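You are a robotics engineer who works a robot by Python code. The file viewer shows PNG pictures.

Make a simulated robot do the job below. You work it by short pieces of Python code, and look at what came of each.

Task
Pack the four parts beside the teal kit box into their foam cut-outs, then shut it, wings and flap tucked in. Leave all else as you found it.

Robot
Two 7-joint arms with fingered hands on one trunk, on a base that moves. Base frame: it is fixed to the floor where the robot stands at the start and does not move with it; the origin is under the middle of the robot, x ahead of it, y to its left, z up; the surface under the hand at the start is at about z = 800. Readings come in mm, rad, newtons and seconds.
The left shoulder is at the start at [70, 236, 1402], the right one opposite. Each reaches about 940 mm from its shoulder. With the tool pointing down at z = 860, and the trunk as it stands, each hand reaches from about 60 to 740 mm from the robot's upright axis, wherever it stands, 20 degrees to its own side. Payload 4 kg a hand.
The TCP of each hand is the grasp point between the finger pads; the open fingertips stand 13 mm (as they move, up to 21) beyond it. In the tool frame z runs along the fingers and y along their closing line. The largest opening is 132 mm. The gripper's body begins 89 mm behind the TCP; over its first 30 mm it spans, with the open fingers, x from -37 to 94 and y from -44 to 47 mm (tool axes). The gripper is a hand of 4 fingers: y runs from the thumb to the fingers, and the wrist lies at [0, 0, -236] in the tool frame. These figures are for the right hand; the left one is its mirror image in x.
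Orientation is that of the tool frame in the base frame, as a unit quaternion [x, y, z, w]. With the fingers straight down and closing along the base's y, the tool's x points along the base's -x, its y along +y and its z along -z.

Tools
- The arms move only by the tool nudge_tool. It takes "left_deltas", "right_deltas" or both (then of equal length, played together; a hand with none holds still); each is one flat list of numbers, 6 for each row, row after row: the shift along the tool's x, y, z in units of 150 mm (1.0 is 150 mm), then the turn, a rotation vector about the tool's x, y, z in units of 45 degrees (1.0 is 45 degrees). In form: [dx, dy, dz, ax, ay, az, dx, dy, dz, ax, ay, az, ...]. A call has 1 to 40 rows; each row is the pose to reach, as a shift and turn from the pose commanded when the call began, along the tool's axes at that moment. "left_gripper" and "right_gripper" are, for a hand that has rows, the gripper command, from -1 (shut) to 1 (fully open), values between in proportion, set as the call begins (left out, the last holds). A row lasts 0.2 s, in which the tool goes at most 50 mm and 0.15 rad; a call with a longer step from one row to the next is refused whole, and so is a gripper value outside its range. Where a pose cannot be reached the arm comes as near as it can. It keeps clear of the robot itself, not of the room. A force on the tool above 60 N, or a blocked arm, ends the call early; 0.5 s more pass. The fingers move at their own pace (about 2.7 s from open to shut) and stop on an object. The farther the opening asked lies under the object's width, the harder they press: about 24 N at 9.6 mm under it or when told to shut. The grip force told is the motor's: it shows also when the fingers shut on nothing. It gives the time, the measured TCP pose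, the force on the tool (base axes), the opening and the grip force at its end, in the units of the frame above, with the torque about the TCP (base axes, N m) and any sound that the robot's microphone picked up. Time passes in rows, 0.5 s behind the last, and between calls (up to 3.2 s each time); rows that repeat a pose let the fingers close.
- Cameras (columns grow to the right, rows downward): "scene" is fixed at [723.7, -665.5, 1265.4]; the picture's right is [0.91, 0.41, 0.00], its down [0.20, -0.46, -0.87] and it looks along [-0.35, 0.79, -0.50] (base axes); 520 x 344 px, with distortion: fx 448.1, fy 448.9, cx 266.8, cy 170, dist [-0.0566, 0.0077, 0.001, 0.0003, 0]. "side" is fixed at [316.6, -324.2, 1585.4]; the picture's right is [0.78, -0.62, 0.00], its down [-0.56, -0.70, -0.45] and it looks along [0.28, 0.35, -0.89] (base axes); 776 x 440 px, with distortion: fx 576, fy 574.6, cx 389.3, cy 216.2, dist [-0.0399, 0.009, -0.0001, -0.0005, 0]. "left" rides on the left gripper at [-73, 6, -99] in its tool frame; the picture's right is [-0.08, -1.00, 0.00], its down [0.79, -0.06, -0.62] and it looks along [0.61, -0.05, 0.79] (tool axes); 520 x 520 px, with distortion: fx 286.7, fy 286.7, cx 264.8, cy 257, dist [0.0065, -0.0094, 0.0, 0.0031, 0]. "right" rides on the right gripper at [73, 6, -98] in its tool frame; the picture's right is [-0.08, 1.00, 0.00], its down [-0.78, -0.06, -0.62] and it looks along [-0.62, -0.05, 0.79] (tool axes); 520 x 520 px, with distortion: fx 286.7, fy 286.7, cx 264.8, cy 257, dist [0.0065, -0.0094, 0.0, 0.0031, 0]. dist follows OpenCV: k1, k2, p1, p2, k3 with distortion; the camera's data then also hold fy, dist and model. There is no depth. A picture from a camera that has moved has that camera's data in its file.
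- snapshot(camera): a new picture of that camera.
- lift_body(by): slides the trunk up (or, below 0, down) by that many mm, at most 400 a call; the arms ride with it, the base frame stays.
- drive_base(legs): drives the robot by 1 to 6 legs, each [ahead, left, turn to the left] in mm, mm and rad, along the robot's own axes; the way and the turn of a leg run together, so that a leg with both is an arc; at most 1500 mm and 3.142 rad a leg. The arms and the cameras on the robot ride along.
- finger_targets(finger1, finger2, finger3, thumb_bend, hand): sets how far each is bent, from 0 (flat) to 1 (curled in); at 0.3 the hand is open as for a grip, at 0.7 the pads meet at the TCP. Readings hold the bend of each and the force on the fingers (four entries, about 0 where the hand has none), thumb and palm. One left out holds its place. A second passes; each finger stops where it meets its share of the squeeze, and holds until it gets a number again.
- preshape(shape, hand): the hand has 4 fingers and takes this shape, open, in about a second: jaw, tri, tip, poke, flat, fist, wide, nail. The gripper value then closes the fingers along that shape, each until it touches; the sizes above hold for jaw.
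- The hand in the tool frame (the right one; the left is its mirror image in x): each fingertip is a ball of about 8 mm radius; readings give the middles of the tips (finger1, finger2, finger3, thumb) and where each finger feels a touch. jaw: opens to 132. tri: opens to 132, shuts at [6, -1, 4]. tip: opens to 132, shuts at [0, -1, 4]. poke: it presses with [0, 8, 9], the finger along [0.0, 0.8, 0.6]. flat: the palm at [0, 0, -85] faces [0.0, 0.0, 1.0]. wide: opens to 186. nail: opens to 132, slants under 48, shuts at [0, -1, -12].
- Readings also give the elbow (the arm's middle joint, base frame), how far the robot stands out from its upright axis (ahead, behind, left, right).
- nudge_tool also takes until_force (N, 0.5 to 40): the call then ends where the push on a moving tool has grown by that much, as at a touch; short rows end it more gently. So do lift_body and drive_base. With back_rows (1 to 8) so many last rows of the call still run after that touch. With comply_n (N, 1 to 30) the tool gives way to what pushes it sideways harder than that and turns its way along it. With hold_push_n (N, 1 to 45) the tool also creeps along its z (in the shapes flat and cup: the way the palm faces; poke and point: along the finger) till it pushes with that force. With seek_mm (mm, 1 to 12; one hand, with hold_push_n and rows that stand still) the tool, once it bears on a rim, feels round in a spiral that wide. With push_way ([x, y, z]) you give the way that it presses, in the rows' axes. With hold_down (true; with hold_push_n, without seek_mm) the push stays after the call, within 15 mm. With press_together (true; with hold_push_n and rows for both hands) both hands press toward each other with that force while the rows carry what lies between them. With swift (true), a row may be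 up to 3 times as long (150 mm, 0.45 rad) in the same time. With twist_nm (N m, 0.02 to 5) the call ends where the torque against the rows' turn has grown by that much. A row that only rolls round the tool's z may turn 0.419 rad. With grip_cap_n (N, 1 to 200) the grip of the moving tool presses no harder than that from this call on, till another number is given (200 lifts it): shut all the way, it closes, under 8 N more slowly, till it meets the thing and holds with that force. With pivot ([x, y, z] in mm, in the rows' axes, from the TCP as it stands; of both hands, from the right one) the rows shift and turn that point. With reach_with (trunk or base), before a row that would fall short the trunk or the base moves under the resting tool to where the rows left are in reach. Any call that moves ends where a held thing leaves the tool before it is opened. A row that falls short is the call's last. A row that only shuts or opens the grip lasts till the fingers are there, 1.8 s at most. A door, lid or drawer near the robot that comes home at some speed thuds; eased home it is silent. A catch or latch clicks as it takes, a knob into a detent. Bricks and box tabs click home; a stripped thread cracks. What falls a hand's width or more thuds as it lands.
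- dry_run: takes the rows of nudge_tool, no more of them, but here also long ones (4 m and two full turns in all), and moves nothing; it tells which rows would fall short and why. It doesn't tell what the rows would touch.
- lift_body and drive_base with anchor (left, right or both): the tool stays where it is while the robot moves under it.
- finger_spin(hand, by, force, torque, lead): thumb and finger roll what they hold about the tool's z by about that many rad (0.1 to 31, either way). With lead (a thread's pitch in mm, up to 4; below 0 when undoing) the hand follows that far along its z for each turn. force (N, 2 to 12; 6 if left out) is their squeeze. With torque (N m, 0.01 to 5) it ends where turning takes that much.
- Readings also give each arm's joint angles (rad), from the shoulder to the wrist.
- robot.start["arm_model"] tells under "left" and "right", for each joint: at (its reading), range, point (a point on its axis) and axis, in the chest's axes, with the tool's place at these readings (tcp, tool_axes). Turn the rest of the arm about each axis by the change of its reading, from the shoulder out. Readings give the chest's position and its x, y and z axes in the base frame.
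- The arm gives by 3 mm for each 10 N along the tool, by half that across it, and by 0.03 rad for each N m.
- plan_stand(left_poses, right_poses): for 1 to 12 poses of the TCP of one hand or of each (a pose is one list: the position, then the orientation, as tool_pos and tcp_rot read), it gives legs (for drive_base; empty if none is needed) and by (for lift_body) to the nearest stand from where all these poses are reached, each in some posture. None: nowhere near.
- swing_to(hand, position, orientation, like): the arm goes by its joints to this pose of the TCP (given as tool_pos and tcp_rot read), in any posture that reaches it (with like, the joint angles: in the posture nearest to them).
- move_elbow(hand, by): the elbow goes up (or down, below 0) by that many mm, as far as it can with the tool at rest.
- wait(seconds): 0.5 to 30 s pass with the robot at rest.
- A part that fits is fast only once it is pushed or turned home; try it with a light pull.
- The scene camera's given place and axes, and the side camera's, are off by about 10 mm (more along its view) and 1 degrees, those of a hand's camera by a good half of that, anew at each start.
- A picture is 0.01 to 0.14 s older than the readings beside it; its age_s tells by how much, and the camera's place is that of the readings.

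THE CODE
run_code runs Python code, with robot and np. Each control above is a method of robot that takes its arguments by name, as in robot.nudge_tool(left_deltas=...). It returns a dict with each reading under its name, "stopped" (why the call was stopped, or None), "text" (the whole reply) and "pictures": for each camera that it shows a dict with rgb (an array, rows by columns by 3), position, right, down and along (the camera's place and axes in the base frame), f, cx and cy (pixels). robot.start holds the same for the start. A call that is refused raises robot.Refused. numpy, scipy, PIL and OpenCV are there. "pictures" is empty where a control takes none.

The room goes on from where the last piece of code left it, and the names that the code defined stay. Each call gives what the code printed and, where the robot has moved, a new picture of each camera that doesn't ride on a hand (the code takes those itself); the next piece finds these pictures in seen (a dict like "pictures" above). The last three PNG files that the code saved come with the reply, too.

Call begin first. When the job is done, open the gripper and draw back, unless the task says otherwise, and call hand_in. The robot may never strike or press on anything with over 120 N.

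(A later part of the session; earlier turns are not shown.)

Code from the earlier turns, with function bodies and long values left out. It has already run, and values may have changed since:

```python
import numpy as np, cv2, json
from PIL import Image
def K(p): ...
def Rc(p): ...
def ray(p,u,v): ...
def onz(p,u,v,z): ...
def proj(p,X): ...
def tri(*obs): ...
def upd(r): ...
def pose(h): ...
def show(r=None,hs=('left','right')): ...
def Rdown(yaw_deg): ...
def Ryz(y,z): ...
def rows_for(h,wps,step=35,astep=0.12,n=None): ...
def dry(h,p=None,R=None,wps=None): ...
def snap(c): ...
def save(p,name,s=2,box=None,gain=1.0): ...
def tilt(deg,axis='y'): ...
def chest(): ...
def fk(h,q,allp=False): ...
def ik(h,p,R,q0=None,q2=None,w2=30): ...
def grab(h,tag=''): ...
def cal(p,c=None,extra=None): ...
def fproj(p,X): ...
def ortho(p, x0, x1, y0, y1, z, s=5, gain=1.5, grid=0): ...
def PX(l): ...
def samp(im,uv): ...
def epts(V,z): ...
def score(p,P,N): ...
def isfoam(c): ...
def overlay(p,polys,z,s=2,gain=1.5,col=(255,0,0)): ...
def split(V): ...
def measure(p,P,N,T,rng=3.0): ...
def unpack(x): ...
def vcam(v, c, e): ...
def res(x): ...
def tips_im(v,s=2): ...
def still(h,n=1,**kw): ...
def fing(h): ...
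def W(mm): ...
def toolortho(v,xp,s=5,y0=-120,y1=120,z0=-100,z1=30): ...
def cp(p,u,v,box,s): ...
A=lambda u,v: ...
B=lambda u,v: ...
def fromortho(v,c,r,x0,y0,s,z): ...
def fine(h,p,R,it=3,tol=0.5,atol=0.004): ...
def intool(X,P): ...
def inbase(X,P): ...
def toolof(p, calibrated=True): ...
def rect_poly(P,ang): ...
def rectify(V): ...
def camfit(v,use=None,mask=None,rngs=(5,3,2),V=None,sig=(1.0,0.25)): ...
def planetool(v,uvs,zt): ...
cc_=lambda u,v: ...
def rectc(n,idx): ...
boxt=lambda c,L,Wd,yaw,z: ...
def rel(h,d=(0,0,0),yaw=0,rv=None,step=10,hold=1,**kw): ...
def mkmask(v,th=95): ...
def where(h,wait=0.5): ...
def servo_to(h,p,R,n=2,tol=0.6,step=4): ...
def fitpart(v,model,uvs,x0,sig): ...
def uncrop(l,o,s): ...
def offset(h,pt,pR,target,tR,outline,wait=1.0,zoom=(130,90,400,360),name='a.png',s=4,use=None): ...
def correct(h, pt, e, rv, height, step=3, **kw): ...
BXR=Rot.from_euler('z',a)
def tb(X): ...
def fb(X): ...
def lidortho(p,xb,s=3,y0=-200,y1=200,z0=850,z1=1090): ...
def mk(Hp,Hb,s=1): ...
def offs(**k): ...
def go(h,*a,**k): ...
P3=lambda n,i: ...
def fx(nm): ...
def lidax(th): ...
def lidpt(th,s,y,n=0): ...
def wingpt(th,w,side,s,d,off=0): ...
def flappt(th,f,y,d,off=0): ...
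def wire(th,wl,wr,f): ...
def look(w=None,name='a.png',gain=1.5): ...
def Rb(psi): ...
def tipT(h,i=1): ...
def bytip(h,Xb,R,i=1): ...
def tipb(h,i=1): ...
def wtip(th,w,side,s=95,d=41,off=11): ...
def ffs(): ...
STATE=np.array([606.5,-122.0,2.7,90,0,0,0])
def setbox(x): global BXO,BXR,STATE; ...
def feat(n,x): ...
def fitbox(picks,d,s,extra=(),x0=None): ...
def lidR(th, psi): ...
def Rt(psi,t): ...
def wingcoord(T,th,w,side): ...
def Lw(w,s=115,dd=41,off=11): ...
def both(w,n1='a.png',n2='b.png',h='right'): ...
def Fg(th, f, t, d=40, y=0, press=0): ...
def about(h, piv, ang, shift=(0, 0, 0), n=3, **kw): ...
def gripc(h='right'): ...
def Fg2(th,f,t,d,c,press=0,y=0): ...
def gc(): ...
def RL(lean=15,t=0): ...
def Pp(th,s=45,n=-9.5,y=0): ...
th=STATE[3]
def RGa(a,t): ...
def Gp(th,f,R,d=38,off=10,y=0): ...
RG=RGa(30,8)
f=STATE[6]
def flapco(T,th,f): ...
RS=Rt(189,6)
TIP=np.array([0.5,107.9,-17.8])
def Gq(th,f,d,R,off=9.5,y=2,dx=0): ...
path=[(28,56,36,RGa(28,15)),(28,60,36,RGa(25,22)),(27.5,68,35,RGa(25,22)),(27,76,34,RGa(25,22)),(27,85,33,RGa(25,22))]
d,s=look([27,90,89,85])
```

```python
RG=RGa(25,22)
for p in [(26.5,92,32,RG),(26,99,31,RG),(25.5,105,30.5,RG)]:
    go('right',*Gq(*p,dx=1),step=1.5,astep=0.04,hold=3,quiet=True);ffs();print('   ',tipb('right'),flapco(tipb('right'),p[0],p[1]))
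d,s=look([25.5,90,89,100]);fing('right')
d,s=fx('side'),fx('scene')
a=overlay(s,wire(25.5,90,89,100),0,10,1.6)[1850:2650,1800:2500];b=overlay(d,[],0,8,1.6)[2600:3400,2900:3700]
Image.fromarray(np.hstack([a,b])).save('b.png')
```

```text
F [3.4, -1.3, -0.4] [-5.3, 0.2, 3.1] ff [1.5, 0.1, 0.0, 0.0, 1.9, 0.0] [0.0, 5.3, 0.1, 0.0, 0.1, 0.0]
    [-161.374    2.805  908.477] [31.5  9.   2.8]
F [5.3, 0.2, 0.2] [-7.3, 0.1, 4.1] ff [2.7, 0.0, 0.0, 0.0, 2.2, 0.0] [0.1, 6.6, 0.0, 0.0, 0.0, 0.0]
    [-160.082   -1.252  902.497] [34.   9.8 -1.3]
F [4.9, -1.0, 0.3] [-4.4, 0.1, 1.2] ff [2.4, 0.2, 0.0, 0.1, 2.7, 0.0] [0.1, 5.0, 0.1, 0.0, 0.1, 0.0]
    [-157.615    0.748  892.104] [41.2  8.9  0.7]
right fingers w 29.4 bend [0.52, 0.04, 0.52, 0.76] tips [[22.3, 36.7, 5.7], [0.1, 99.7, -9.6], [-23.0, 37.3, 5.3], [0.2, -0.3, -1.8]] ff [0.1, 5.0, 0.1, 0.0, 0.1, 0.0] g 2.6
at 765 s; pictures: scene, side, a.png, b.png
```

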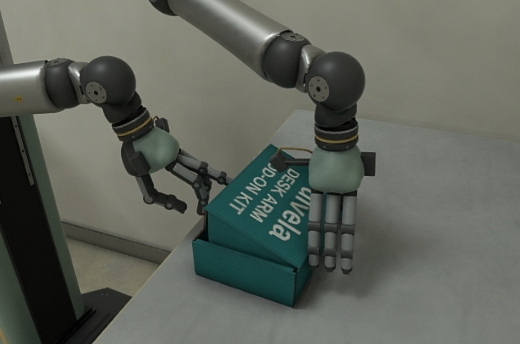

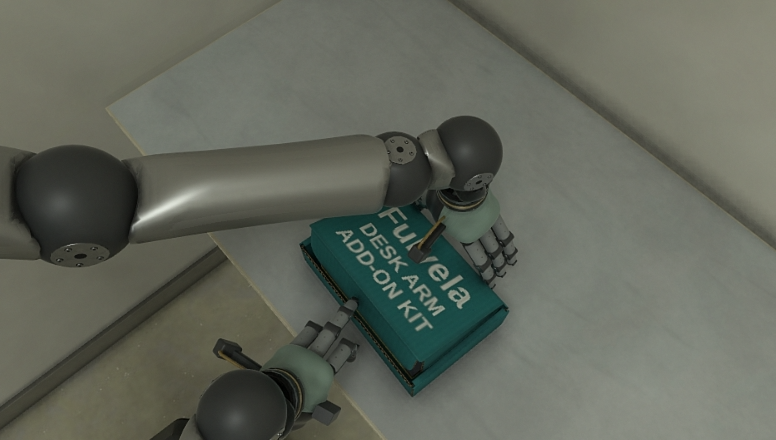

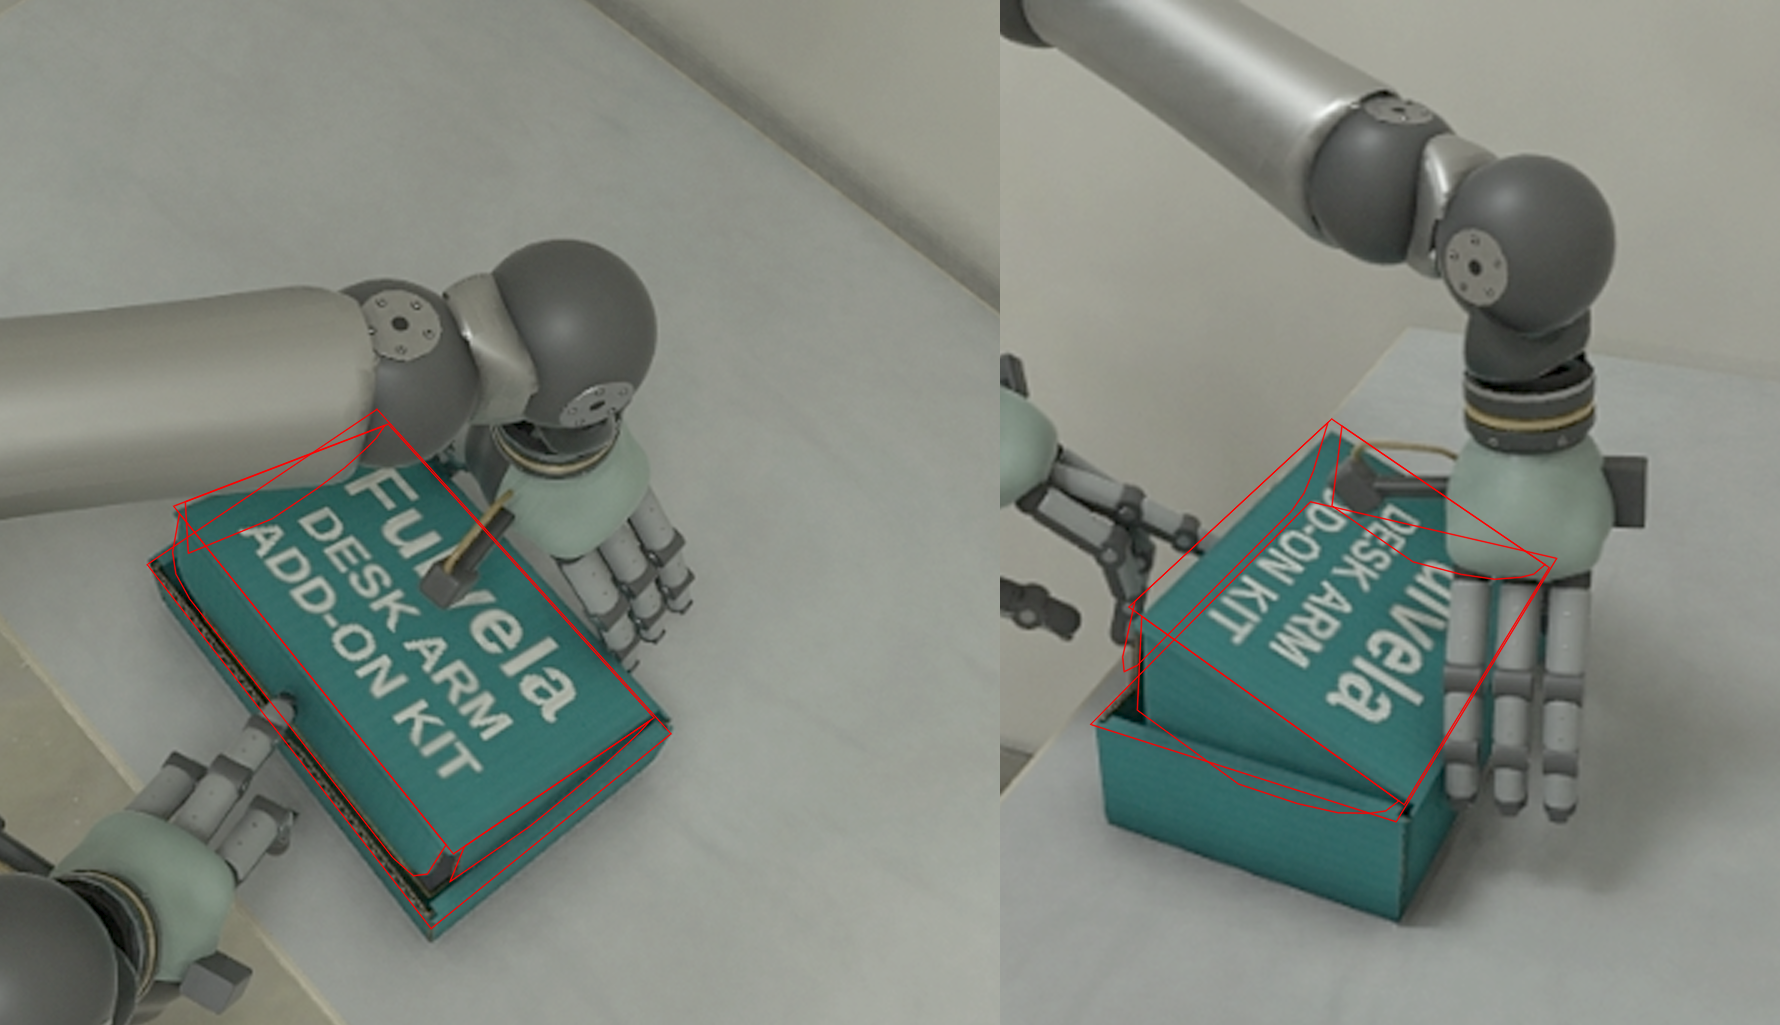

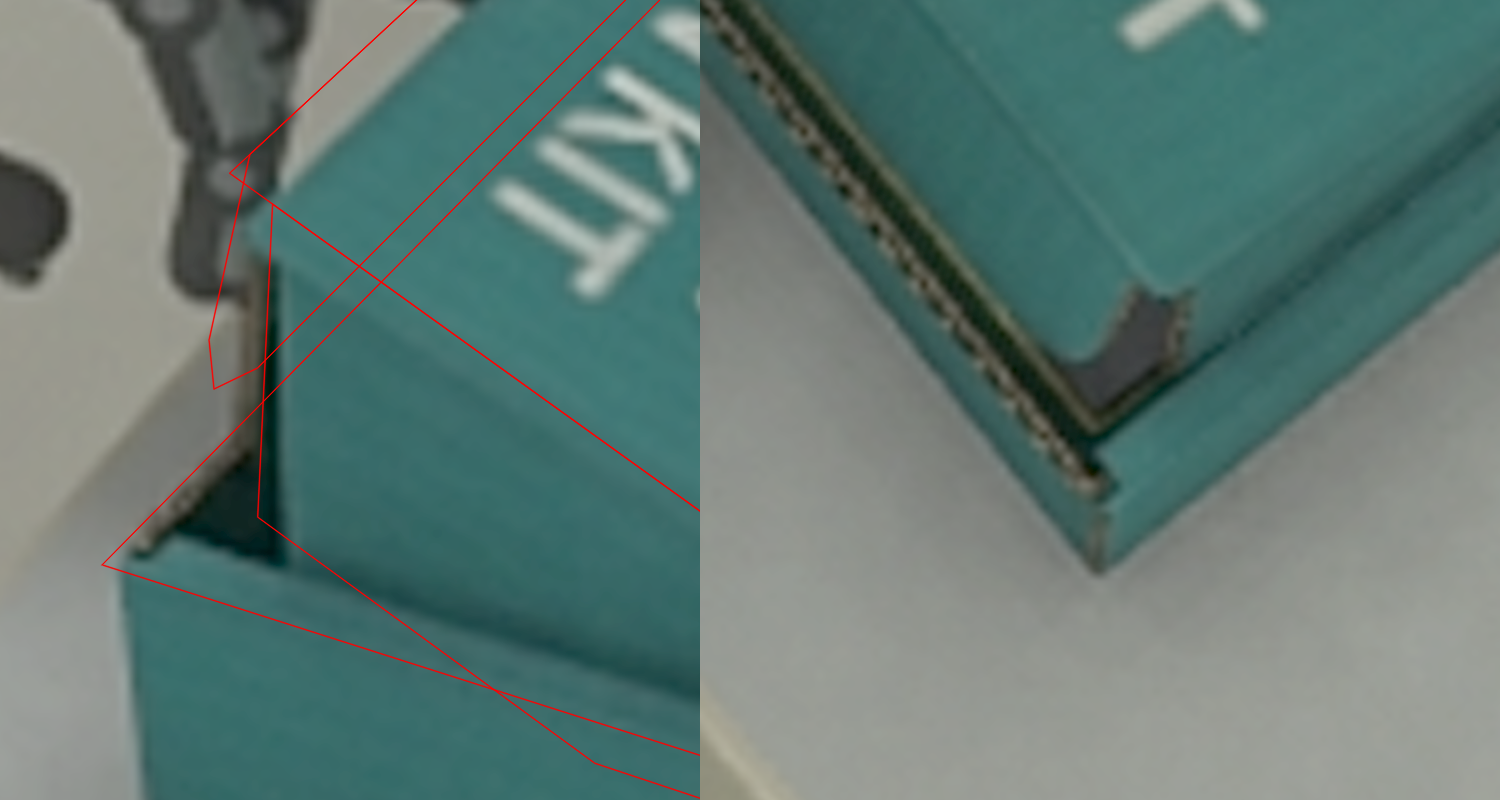

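```python
fitbox([('FR',433,922),('BR',673,732),('FRb',433,942),('LCr',450,858),('LCl',177,512),('FL',152,562),('FR',1097,721),('FRb',1108,824),('BRb',1400,920),('LCr',1134,623),('LCl',1331,432),('Fr2',1131,675)],d,s,x0=[588,-122,-1.4,22,90,89,105])
print(tipb('right'),flapco(tipb('right'),STATE[3],STATE[6]))
for dd in ((-0.8,0,-4.5),(-0.6,0,-4.5),(-0.3,0,-4.5)):
    rel('right',BXR.apply(dd),step=1.5,hold=3);ffs();print('   ',tipb('right'))
def zoom(w=None):
    d,s=fx('side'),fx('scene')
    a=overlay(s,wire(*w) if w else [],0,10,1.6)[1850:2650,1800:2500];b=overlay(d,[],0,5,1.6)[1100:2100,1400:2300][200:]
    Image.fromarray(np.hstack([a,b])).save('b.png')
d,s=look([17,90,89,105]);fing('right');zoom()
```

```text
box x,y,yaw,lid,wl,wr,flap [ 589.5 -120.9   -1.6   21.7   90.    89.   102.9] res [0.8 1.5 0.9 0.4 1.1 1.3 1.3 0.2 1.8 1.3 0.2 0.1]
[-161.449   -0.247  892.104] [31.5 11.3 -0.2]
F [5.1, -0.6, -0.8] [-4.6, 0.6, 1.2] ff [2.4, 0.1, 0.0, 0.0, 2.7, 0.0] [0.0, 4.8, 0.1, 0.0, 0.0, 0.0]
    [-163.161    0.022  886.694]
F [4.6, 0.2, -0.6] [-3.3, 0.7, 1.4] ff [2.5, 0.1, 0.0, 0.0, 2.6, 0.1] [0.0, 4.4, 0.1, 0.0, 0.2, 0.0]
    [-162.725   -1.31   881.803]
F [4.1, -0.1, -0.3] [-4.0, 0.2, 1.1] ff [2.5, 0.1, 0.1, 0.0, 2.6, 0.0] [0.1, 4.1, 0.0, 0.1, 0.0, 0.1]
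    [-164.402   -0.158  875.949]
right fingers w 29.4 bend [0.52, 0.04, 0.52, 0.76] tips [[22.3, 36.7, 5.7], [-0.4, 98.1, -7.7], [-23.0, 37.3, 5.3], [0.2, -0.3, -1.8]] ff [0.1, 4.1, 0.0, 0.1, 0.0, 0.1] g 2.1
at 770 s; pictures: scene, side, a.png, b.png
```

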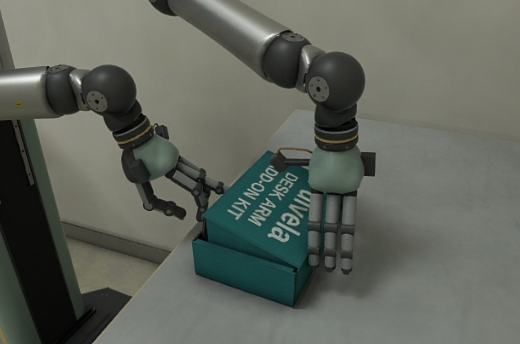

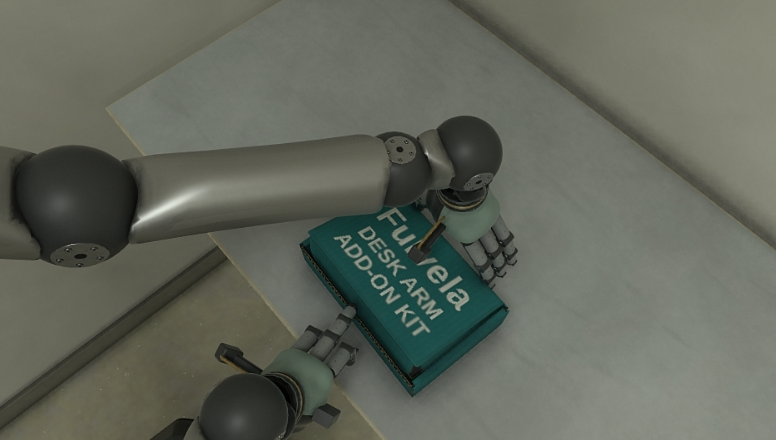

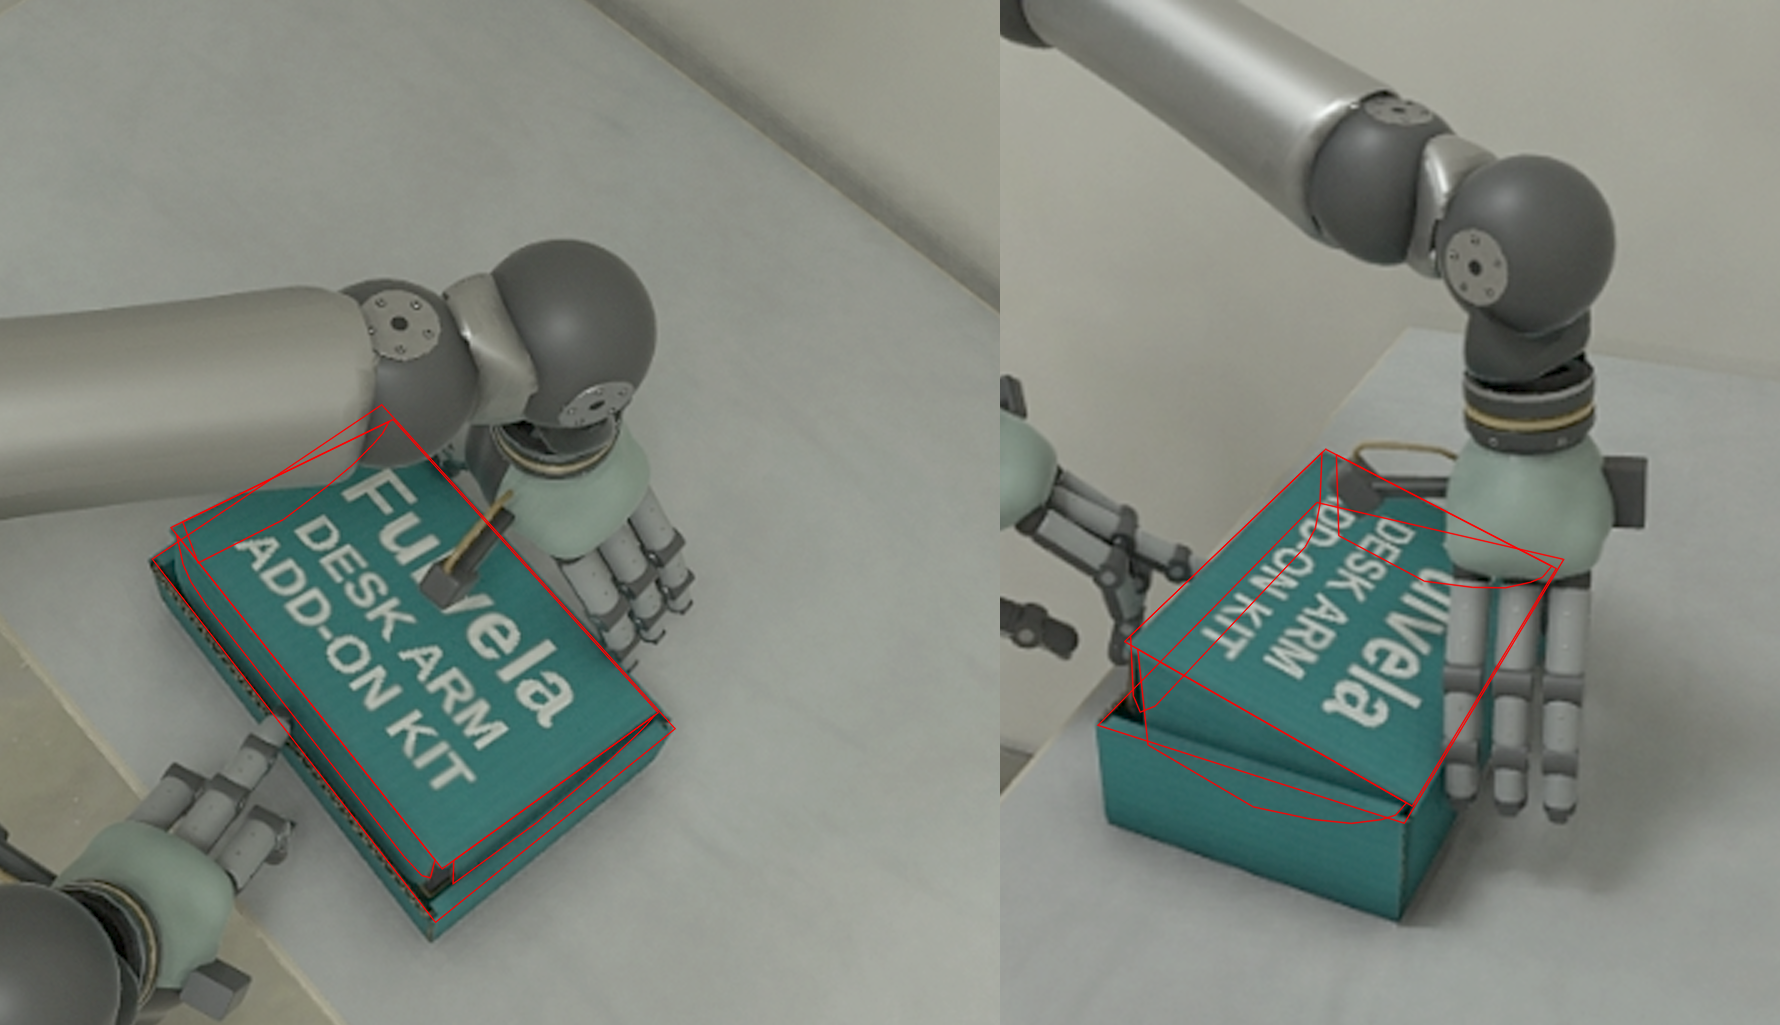

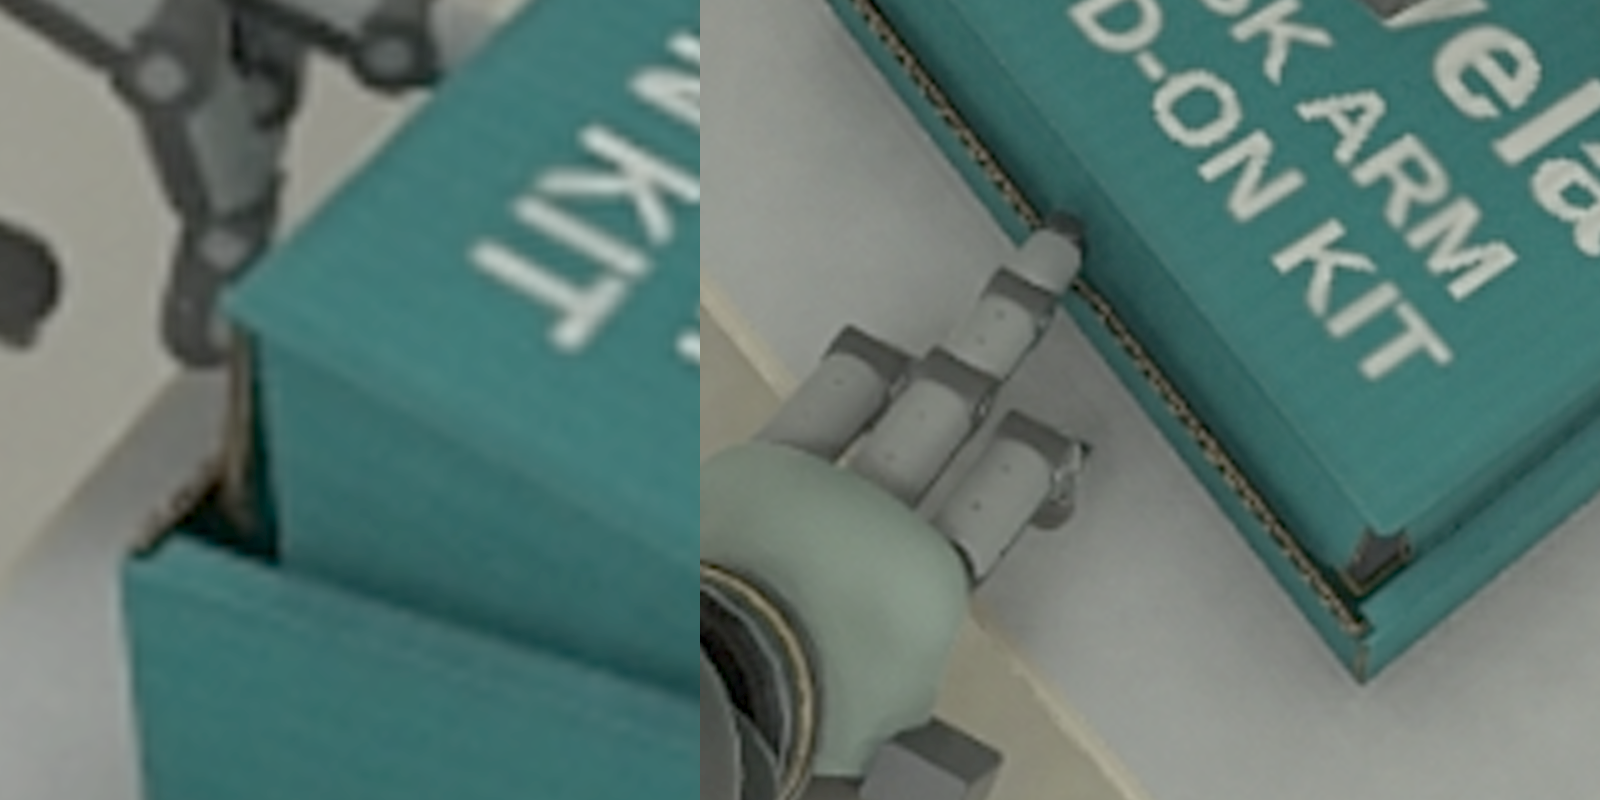

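```python
rel('right',BXR.apply([-0.5,0,-3]),step=1.5,hold=3);ffs();print('   ',tipb('right'))
for k in range(3):
    rel('right',BXR.apply([-2.5,0,0]),step=1,hold=3);ffs();print('   ',tipb('right'))
d,s=look([15,90,89,98]);zoom()
```

```text
F [3.9, -0.9, 0.3] [-4.9, 1.2, 0.6] ff [2.3, 0.1, 0.1, 0.0, 2.6, 0.1] [0.2, 3.7, 0.0, 0.0, 0.0, 0.1]
    [-164.008    0.009  874.758]
F [4.5, -0.2, 0.7] [-1.9, 1.5, 1.4] ff [2.3, 0.0, 0.0, 0.0, 2.5, 0.1] [0.0, 3.0, 0.1, 0.0, 0.1, 0.0]
    [-165.859   -0.662  873.035]
F [4.3, -0.4, 0.8] [-2.1, 0.6, 0.4] ff [1.8, 0.1, 0.0, 0.0, 1.7, 0.0] [0.0, 2.2, 0.1, 0.1, 0.0, 0.0]
    [-167.554   -3.535  873.472]
F [1.1, 0.4, 1.2] [-1.2, 0.0, -0.3] ff [1.1, 0.1, 0.0, 0.1, 0.5, 0.1] [0.0, 0.0, 0.1, 0.1, 0.0, 0.0]
    [-168.642   -3.483  873.607]
at 776 s; pictures: scene, side, a.png, b.png
```

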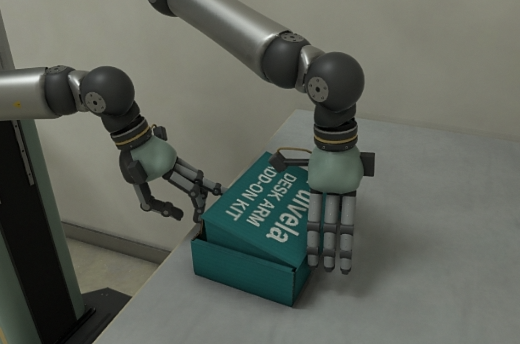

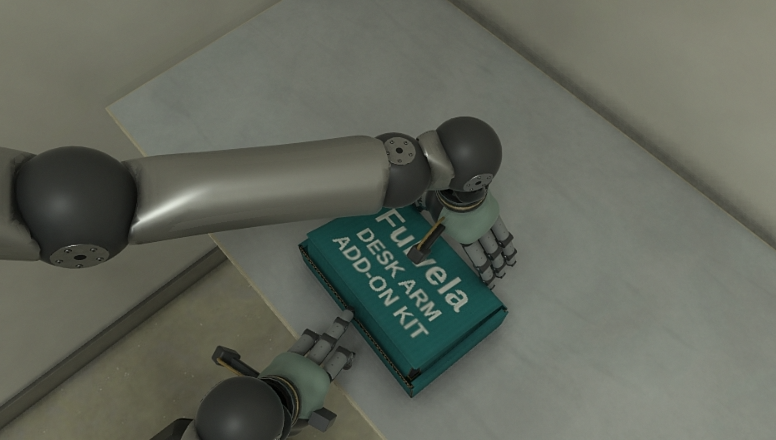

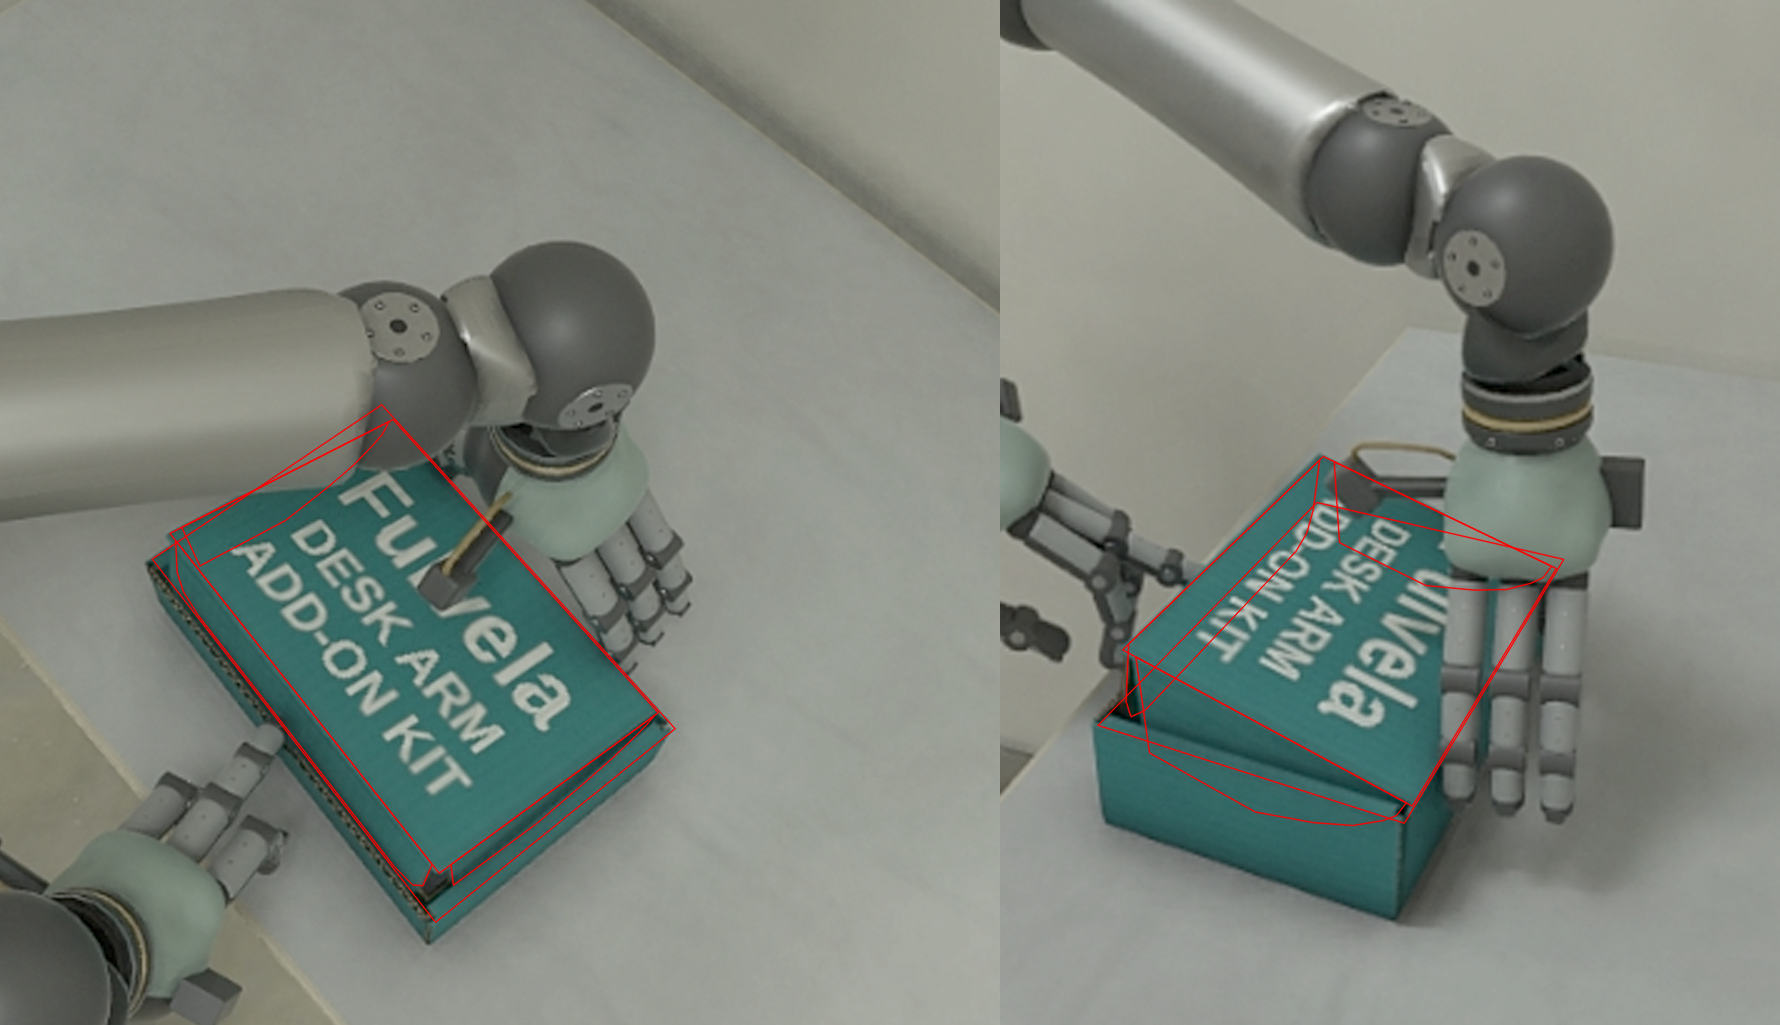

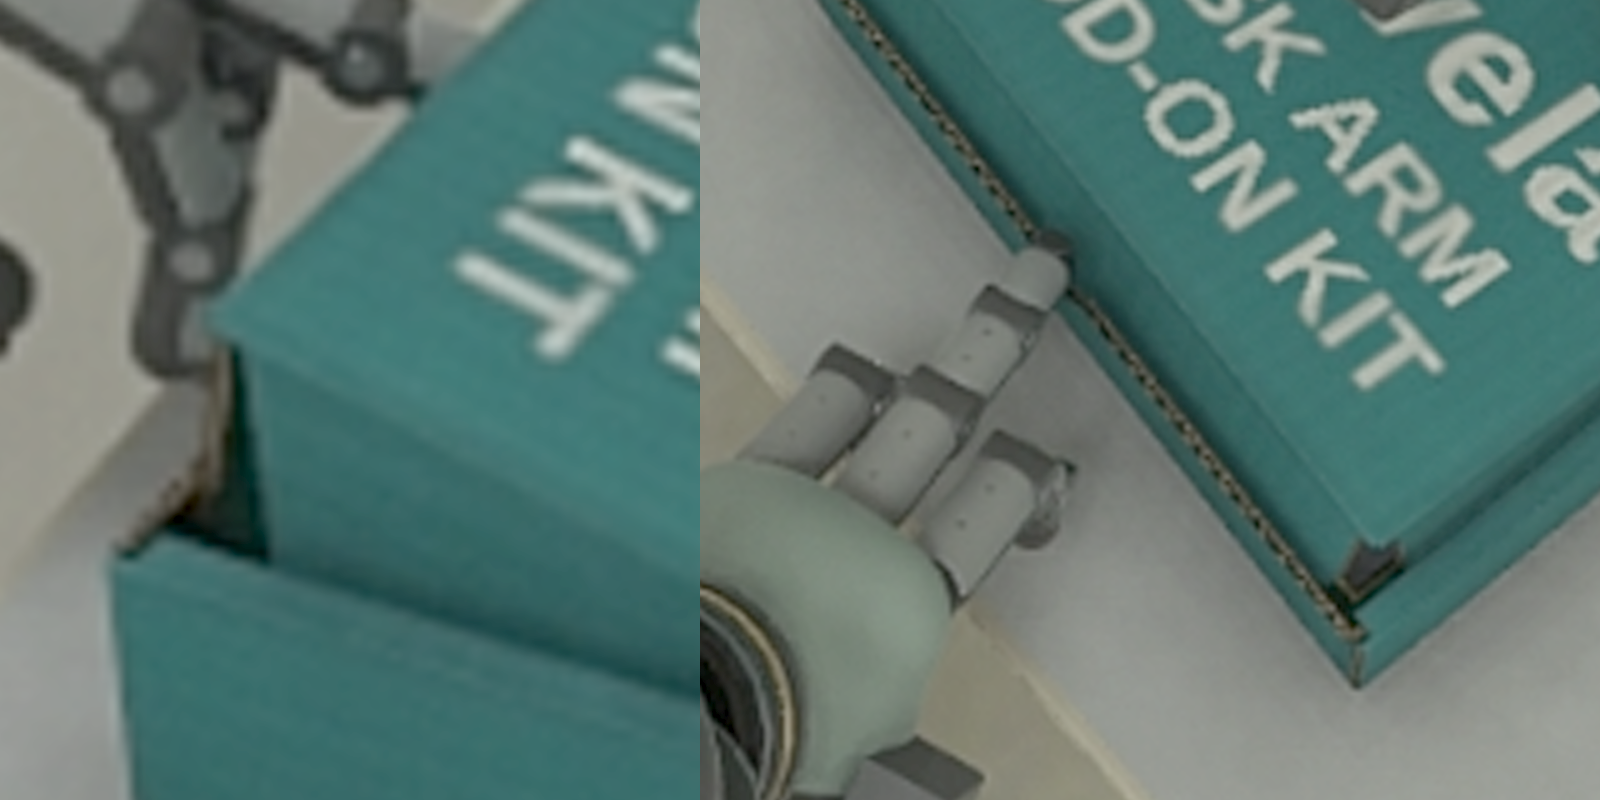

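```python
rel('right',BXR.apply([-18,-3,6]),step=6);
go('right',[290,-250,880],RGa(45,15))
rel('left',[5,0,0],step=3);go('left',fb([28,0,935]),Rt(189,6),step=15)
still('left',8,grip=W(14))
RP=Rb(180);setbox([588,-121.2,-1.6,15.5,90,89,98])
def Pp(th,s=138,n=-11,y=0): return bytip('left',lidpt(th,s,y,n),RP,i=0)
go('left',wps=[(fb([-60,10,945]),RP),Pp(15.5,n=-25)]);ffs()
for t_ in (16,13,10,7,5):
    go('left',*Pp(t_),step=2,hold=3,quiet=True,until_force=12);ffs()
d,s=look([5,90,89,92]);zoom()
```

```text
t 778.6 stopped None
  right [288.6, -249.8, 881.4] y [0.694 0.67  0.263] z [ 0.194  0.178 -0.965] F [-0.3, -0.1, -0.6] w 29.4 g 0.0 q [-0.456, -0.077, -0.201, 2.19, 0.101, -1.532, -0.735]
t 781.2 stopped None
  left [615.7, -124.2, 935.9] y [ 0.131 -0.991  0.015] z [ 0.11  -0.001 -0.994] F [0.5, -0.8, 0.1] w 131.2 g 0.0 q [0.735, -0.246, -0.323, 0.892, 0.056, -1.555, -1.094]
t 786.7 stopped None
  left [483.2, -100.9, 929.6] y [-0.026 -1.     0.004] z [ 0.004 -0.004 -1.   ] F [1.0, 0.8, 0.0] w 14.4 g 0.1 q [0.368, -0.148, -0.407, 1.464, 0.058, -1.854, -1.223]
F [1.0, 0.8, 0.0] [-1.1, 0.2, -0.3] ff [0.0, 0.0, 0.0, 0.0, 0.0, 0.0] [0.0, 0.0, 0.0, 0.0, 0.1, 0.1]
F [-0.2, 0.6, -0.3] [-0.3, 0.1, 0.5] ff [0.0, 0.0, 0.0, 0.0, 0.0, 0.1] [0.0, 0.0, 0.0, 0.0, 0.0, 0.1]
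F [0.2, -0.5, 1.1] [0.3, -0.2, 0.3] ff [1.2, 0.0, 0.0, 0.0, 0.0, 0.0] [0.0, 0.0, 0.0, 0.0, 0.0, 0.0]
F [0.2, 0.0, 1.5] [-0.4, -0.5, -0.2] ff [1.4, 0.1, 0.1, 0.0, 0.0, 0.0] [0.0, 0.0, 0.1, 0.1, 0.0, 0.1]
F [-0.2, -0.5, -0.2] [-0.3, 0.4, 0.0] ff [0.5, 0.0, 0.0, 0.1, 0.0, 0.0] [0.1, 0.0, 0.0, 0.0, 0.0, 0.0]
F [0.3, 0.1, 1.6] [-0.5, 0.8, -0.1] ff [1.4, 0.0, 0.0, 0.0, 0.1, 0.1] [0.0, 0.0, 0.0, 0.1, 0.0, 0.0]
at 796 s; pictures: scene, side, a.png, b.png
```

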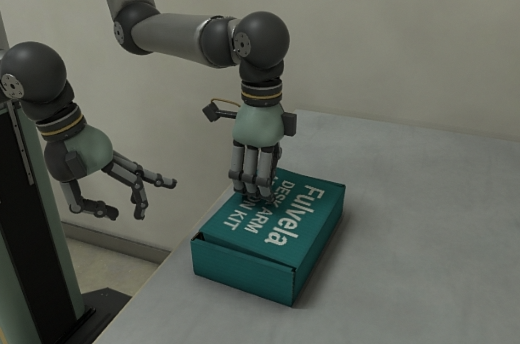

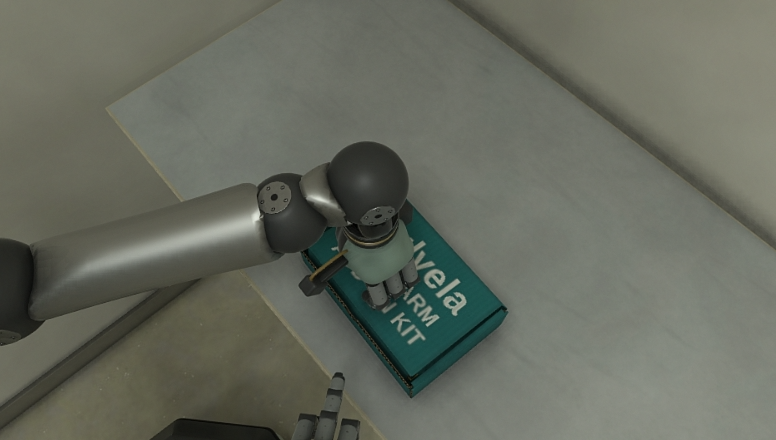

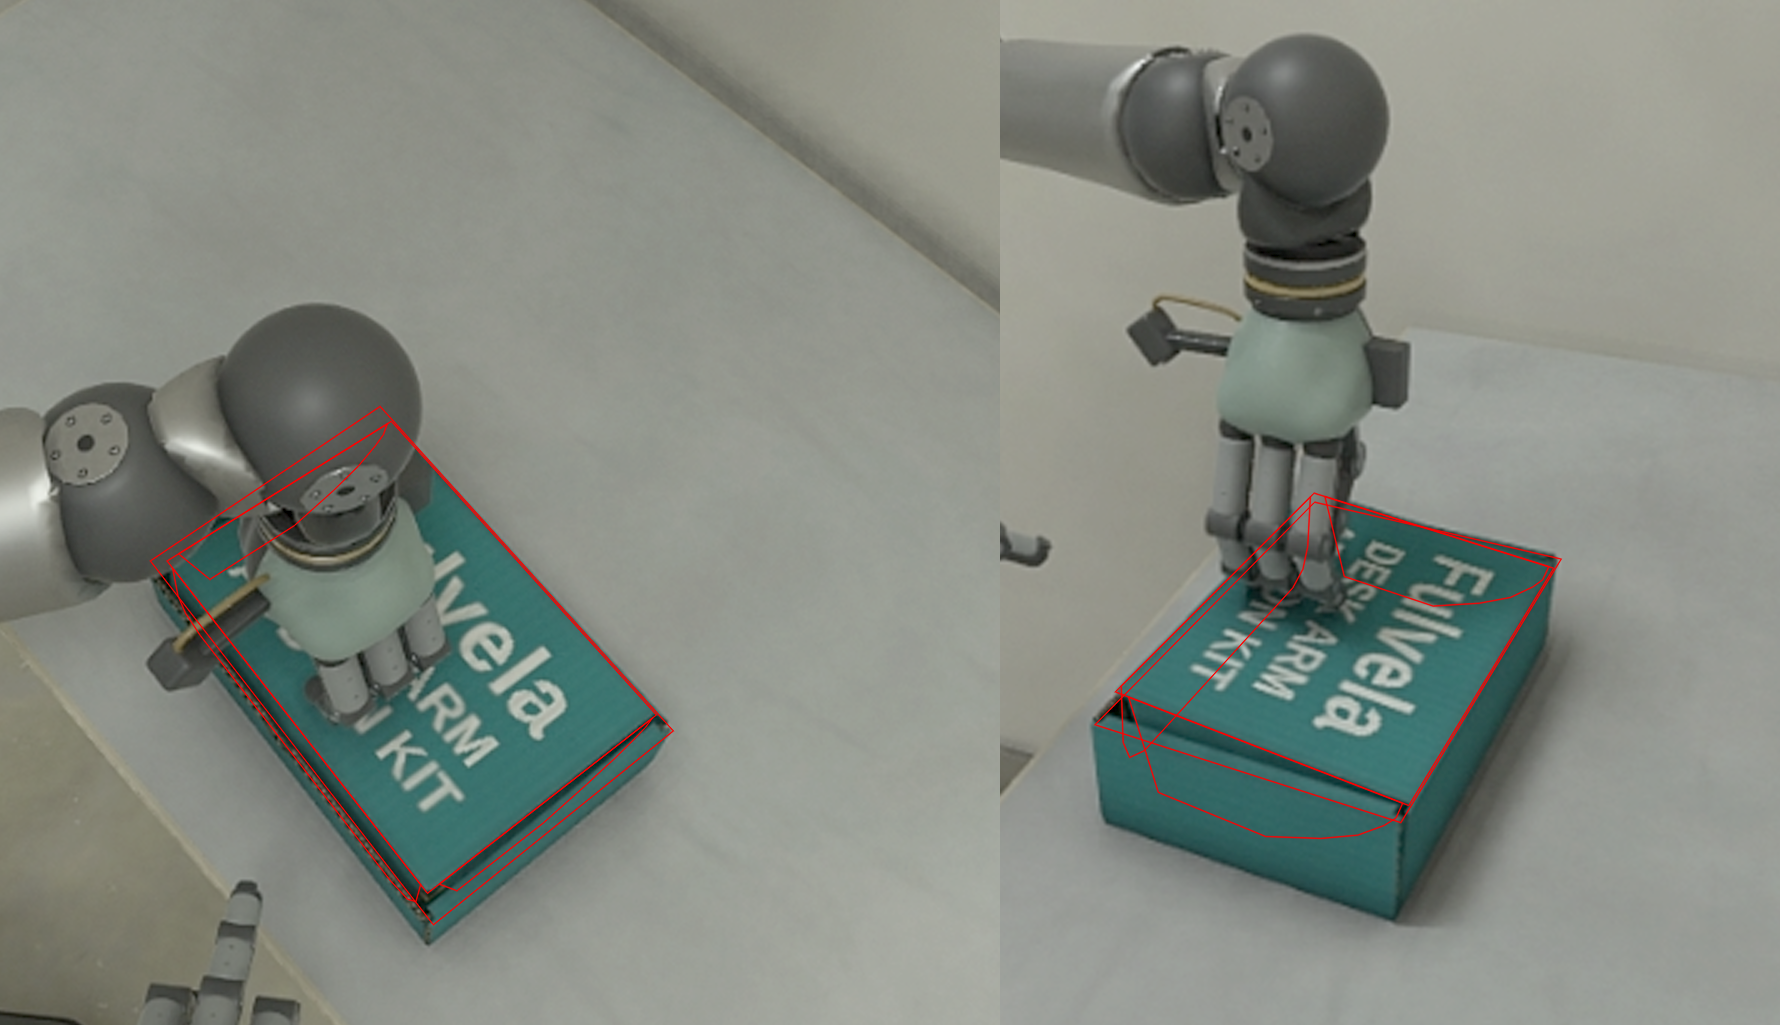

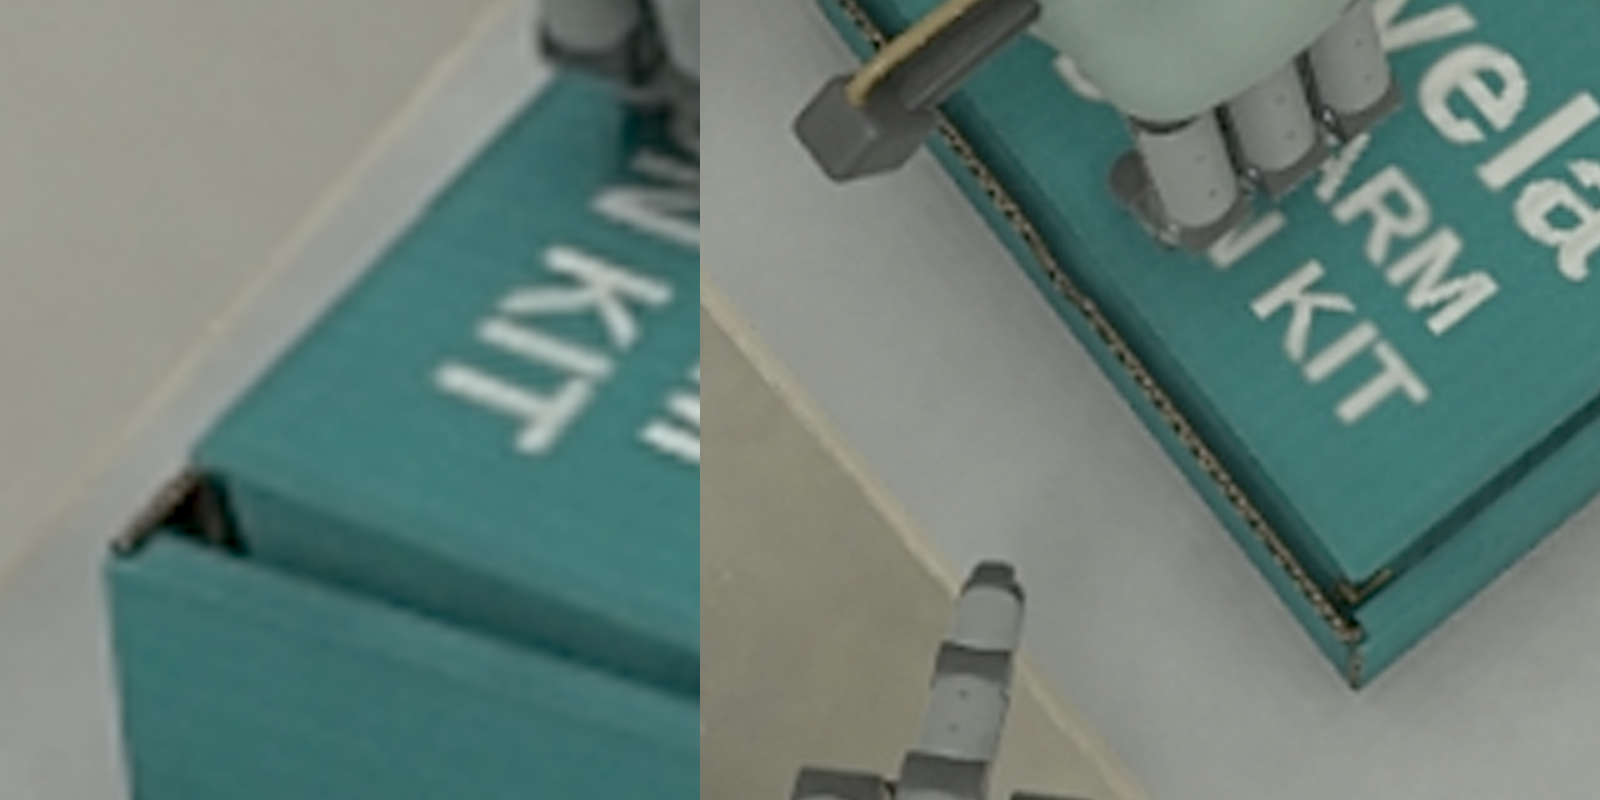

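```python
for t_ in (3.5,2,1,0,-0.7):
    r=go('left',*Pp(t_),step=1,hold=4,quiet=True,until_force=10);print(t_,r['stopped'],tipb('left',0).round(1));ffs()
    if r['stopped'] or sum(r['left_finger forces'])>8: break
print(r['text'][:200])
d,s=look([0,90,89,90]);zoom()
```

```text
3.5 None [-138.7   -0.3  883.1]
F [0.5, -0.3, 0.8] [0.9, -1.1, -0.8] ff [0.7, 0.0, 0.0, 0.0, 0.0, 0.0] [0.0, 0.0, 0.0, 0.0, 0.1, 0.0]
2 None [-138.4   -0.4  879.8]
F [-0.1, -0.2, 1.4] [-0.6, 0.9, 0.3] ff [0.7, 0.1, 0.0, 0.0, 0.0, 0.1] [0.0, 0.1, 0.1, 0.0, 0.0, 0.0]
1 None [-140.     0.7  875.6]
F [0.6, 0.5, 0.7] [0.7, 0.4, -0.1] ff [0.0, 0.1, 0.1, 0.1, 0.1, 0.0] [0.1, 0.0, 0.0, 0.1, 0.0, 0.0]
0 None [-139.3   -0.4  876.6]
F [0.3, 0.0, -0.2] [0.3, 0.8, -0.2] ff [0.1, 0.1, 0.0, 0.0, 0.0, 0.1] [0.1, 0.0, 0.0, 0.0, 0.0, 0.0]
-0.7 None [-139.    -0.5  872.7]
F [1.4, 0.0, 1.7] [0.1, -0.2, -0.1] ff [0.0, 0.1, 1.4, 0.0, 0.1, 0.0] [0.1, 0.1, 0.0, 0.0, 0.1, 0.1]
clock: 804.8
left_tool_pos: [472.9, -103.6, 877.0]
left_tcp_rot: [1.0, -0.016, 0.003, 0.0]
left_force: [1.4, 0.0, 1.7]
left_mean force: [0.36, 0.05, 1.81]
left_ft_torque: [0.0, -0.05, -0.01]
left_widt
at 805 s; pictures: scene, side, a.png, b.png
```

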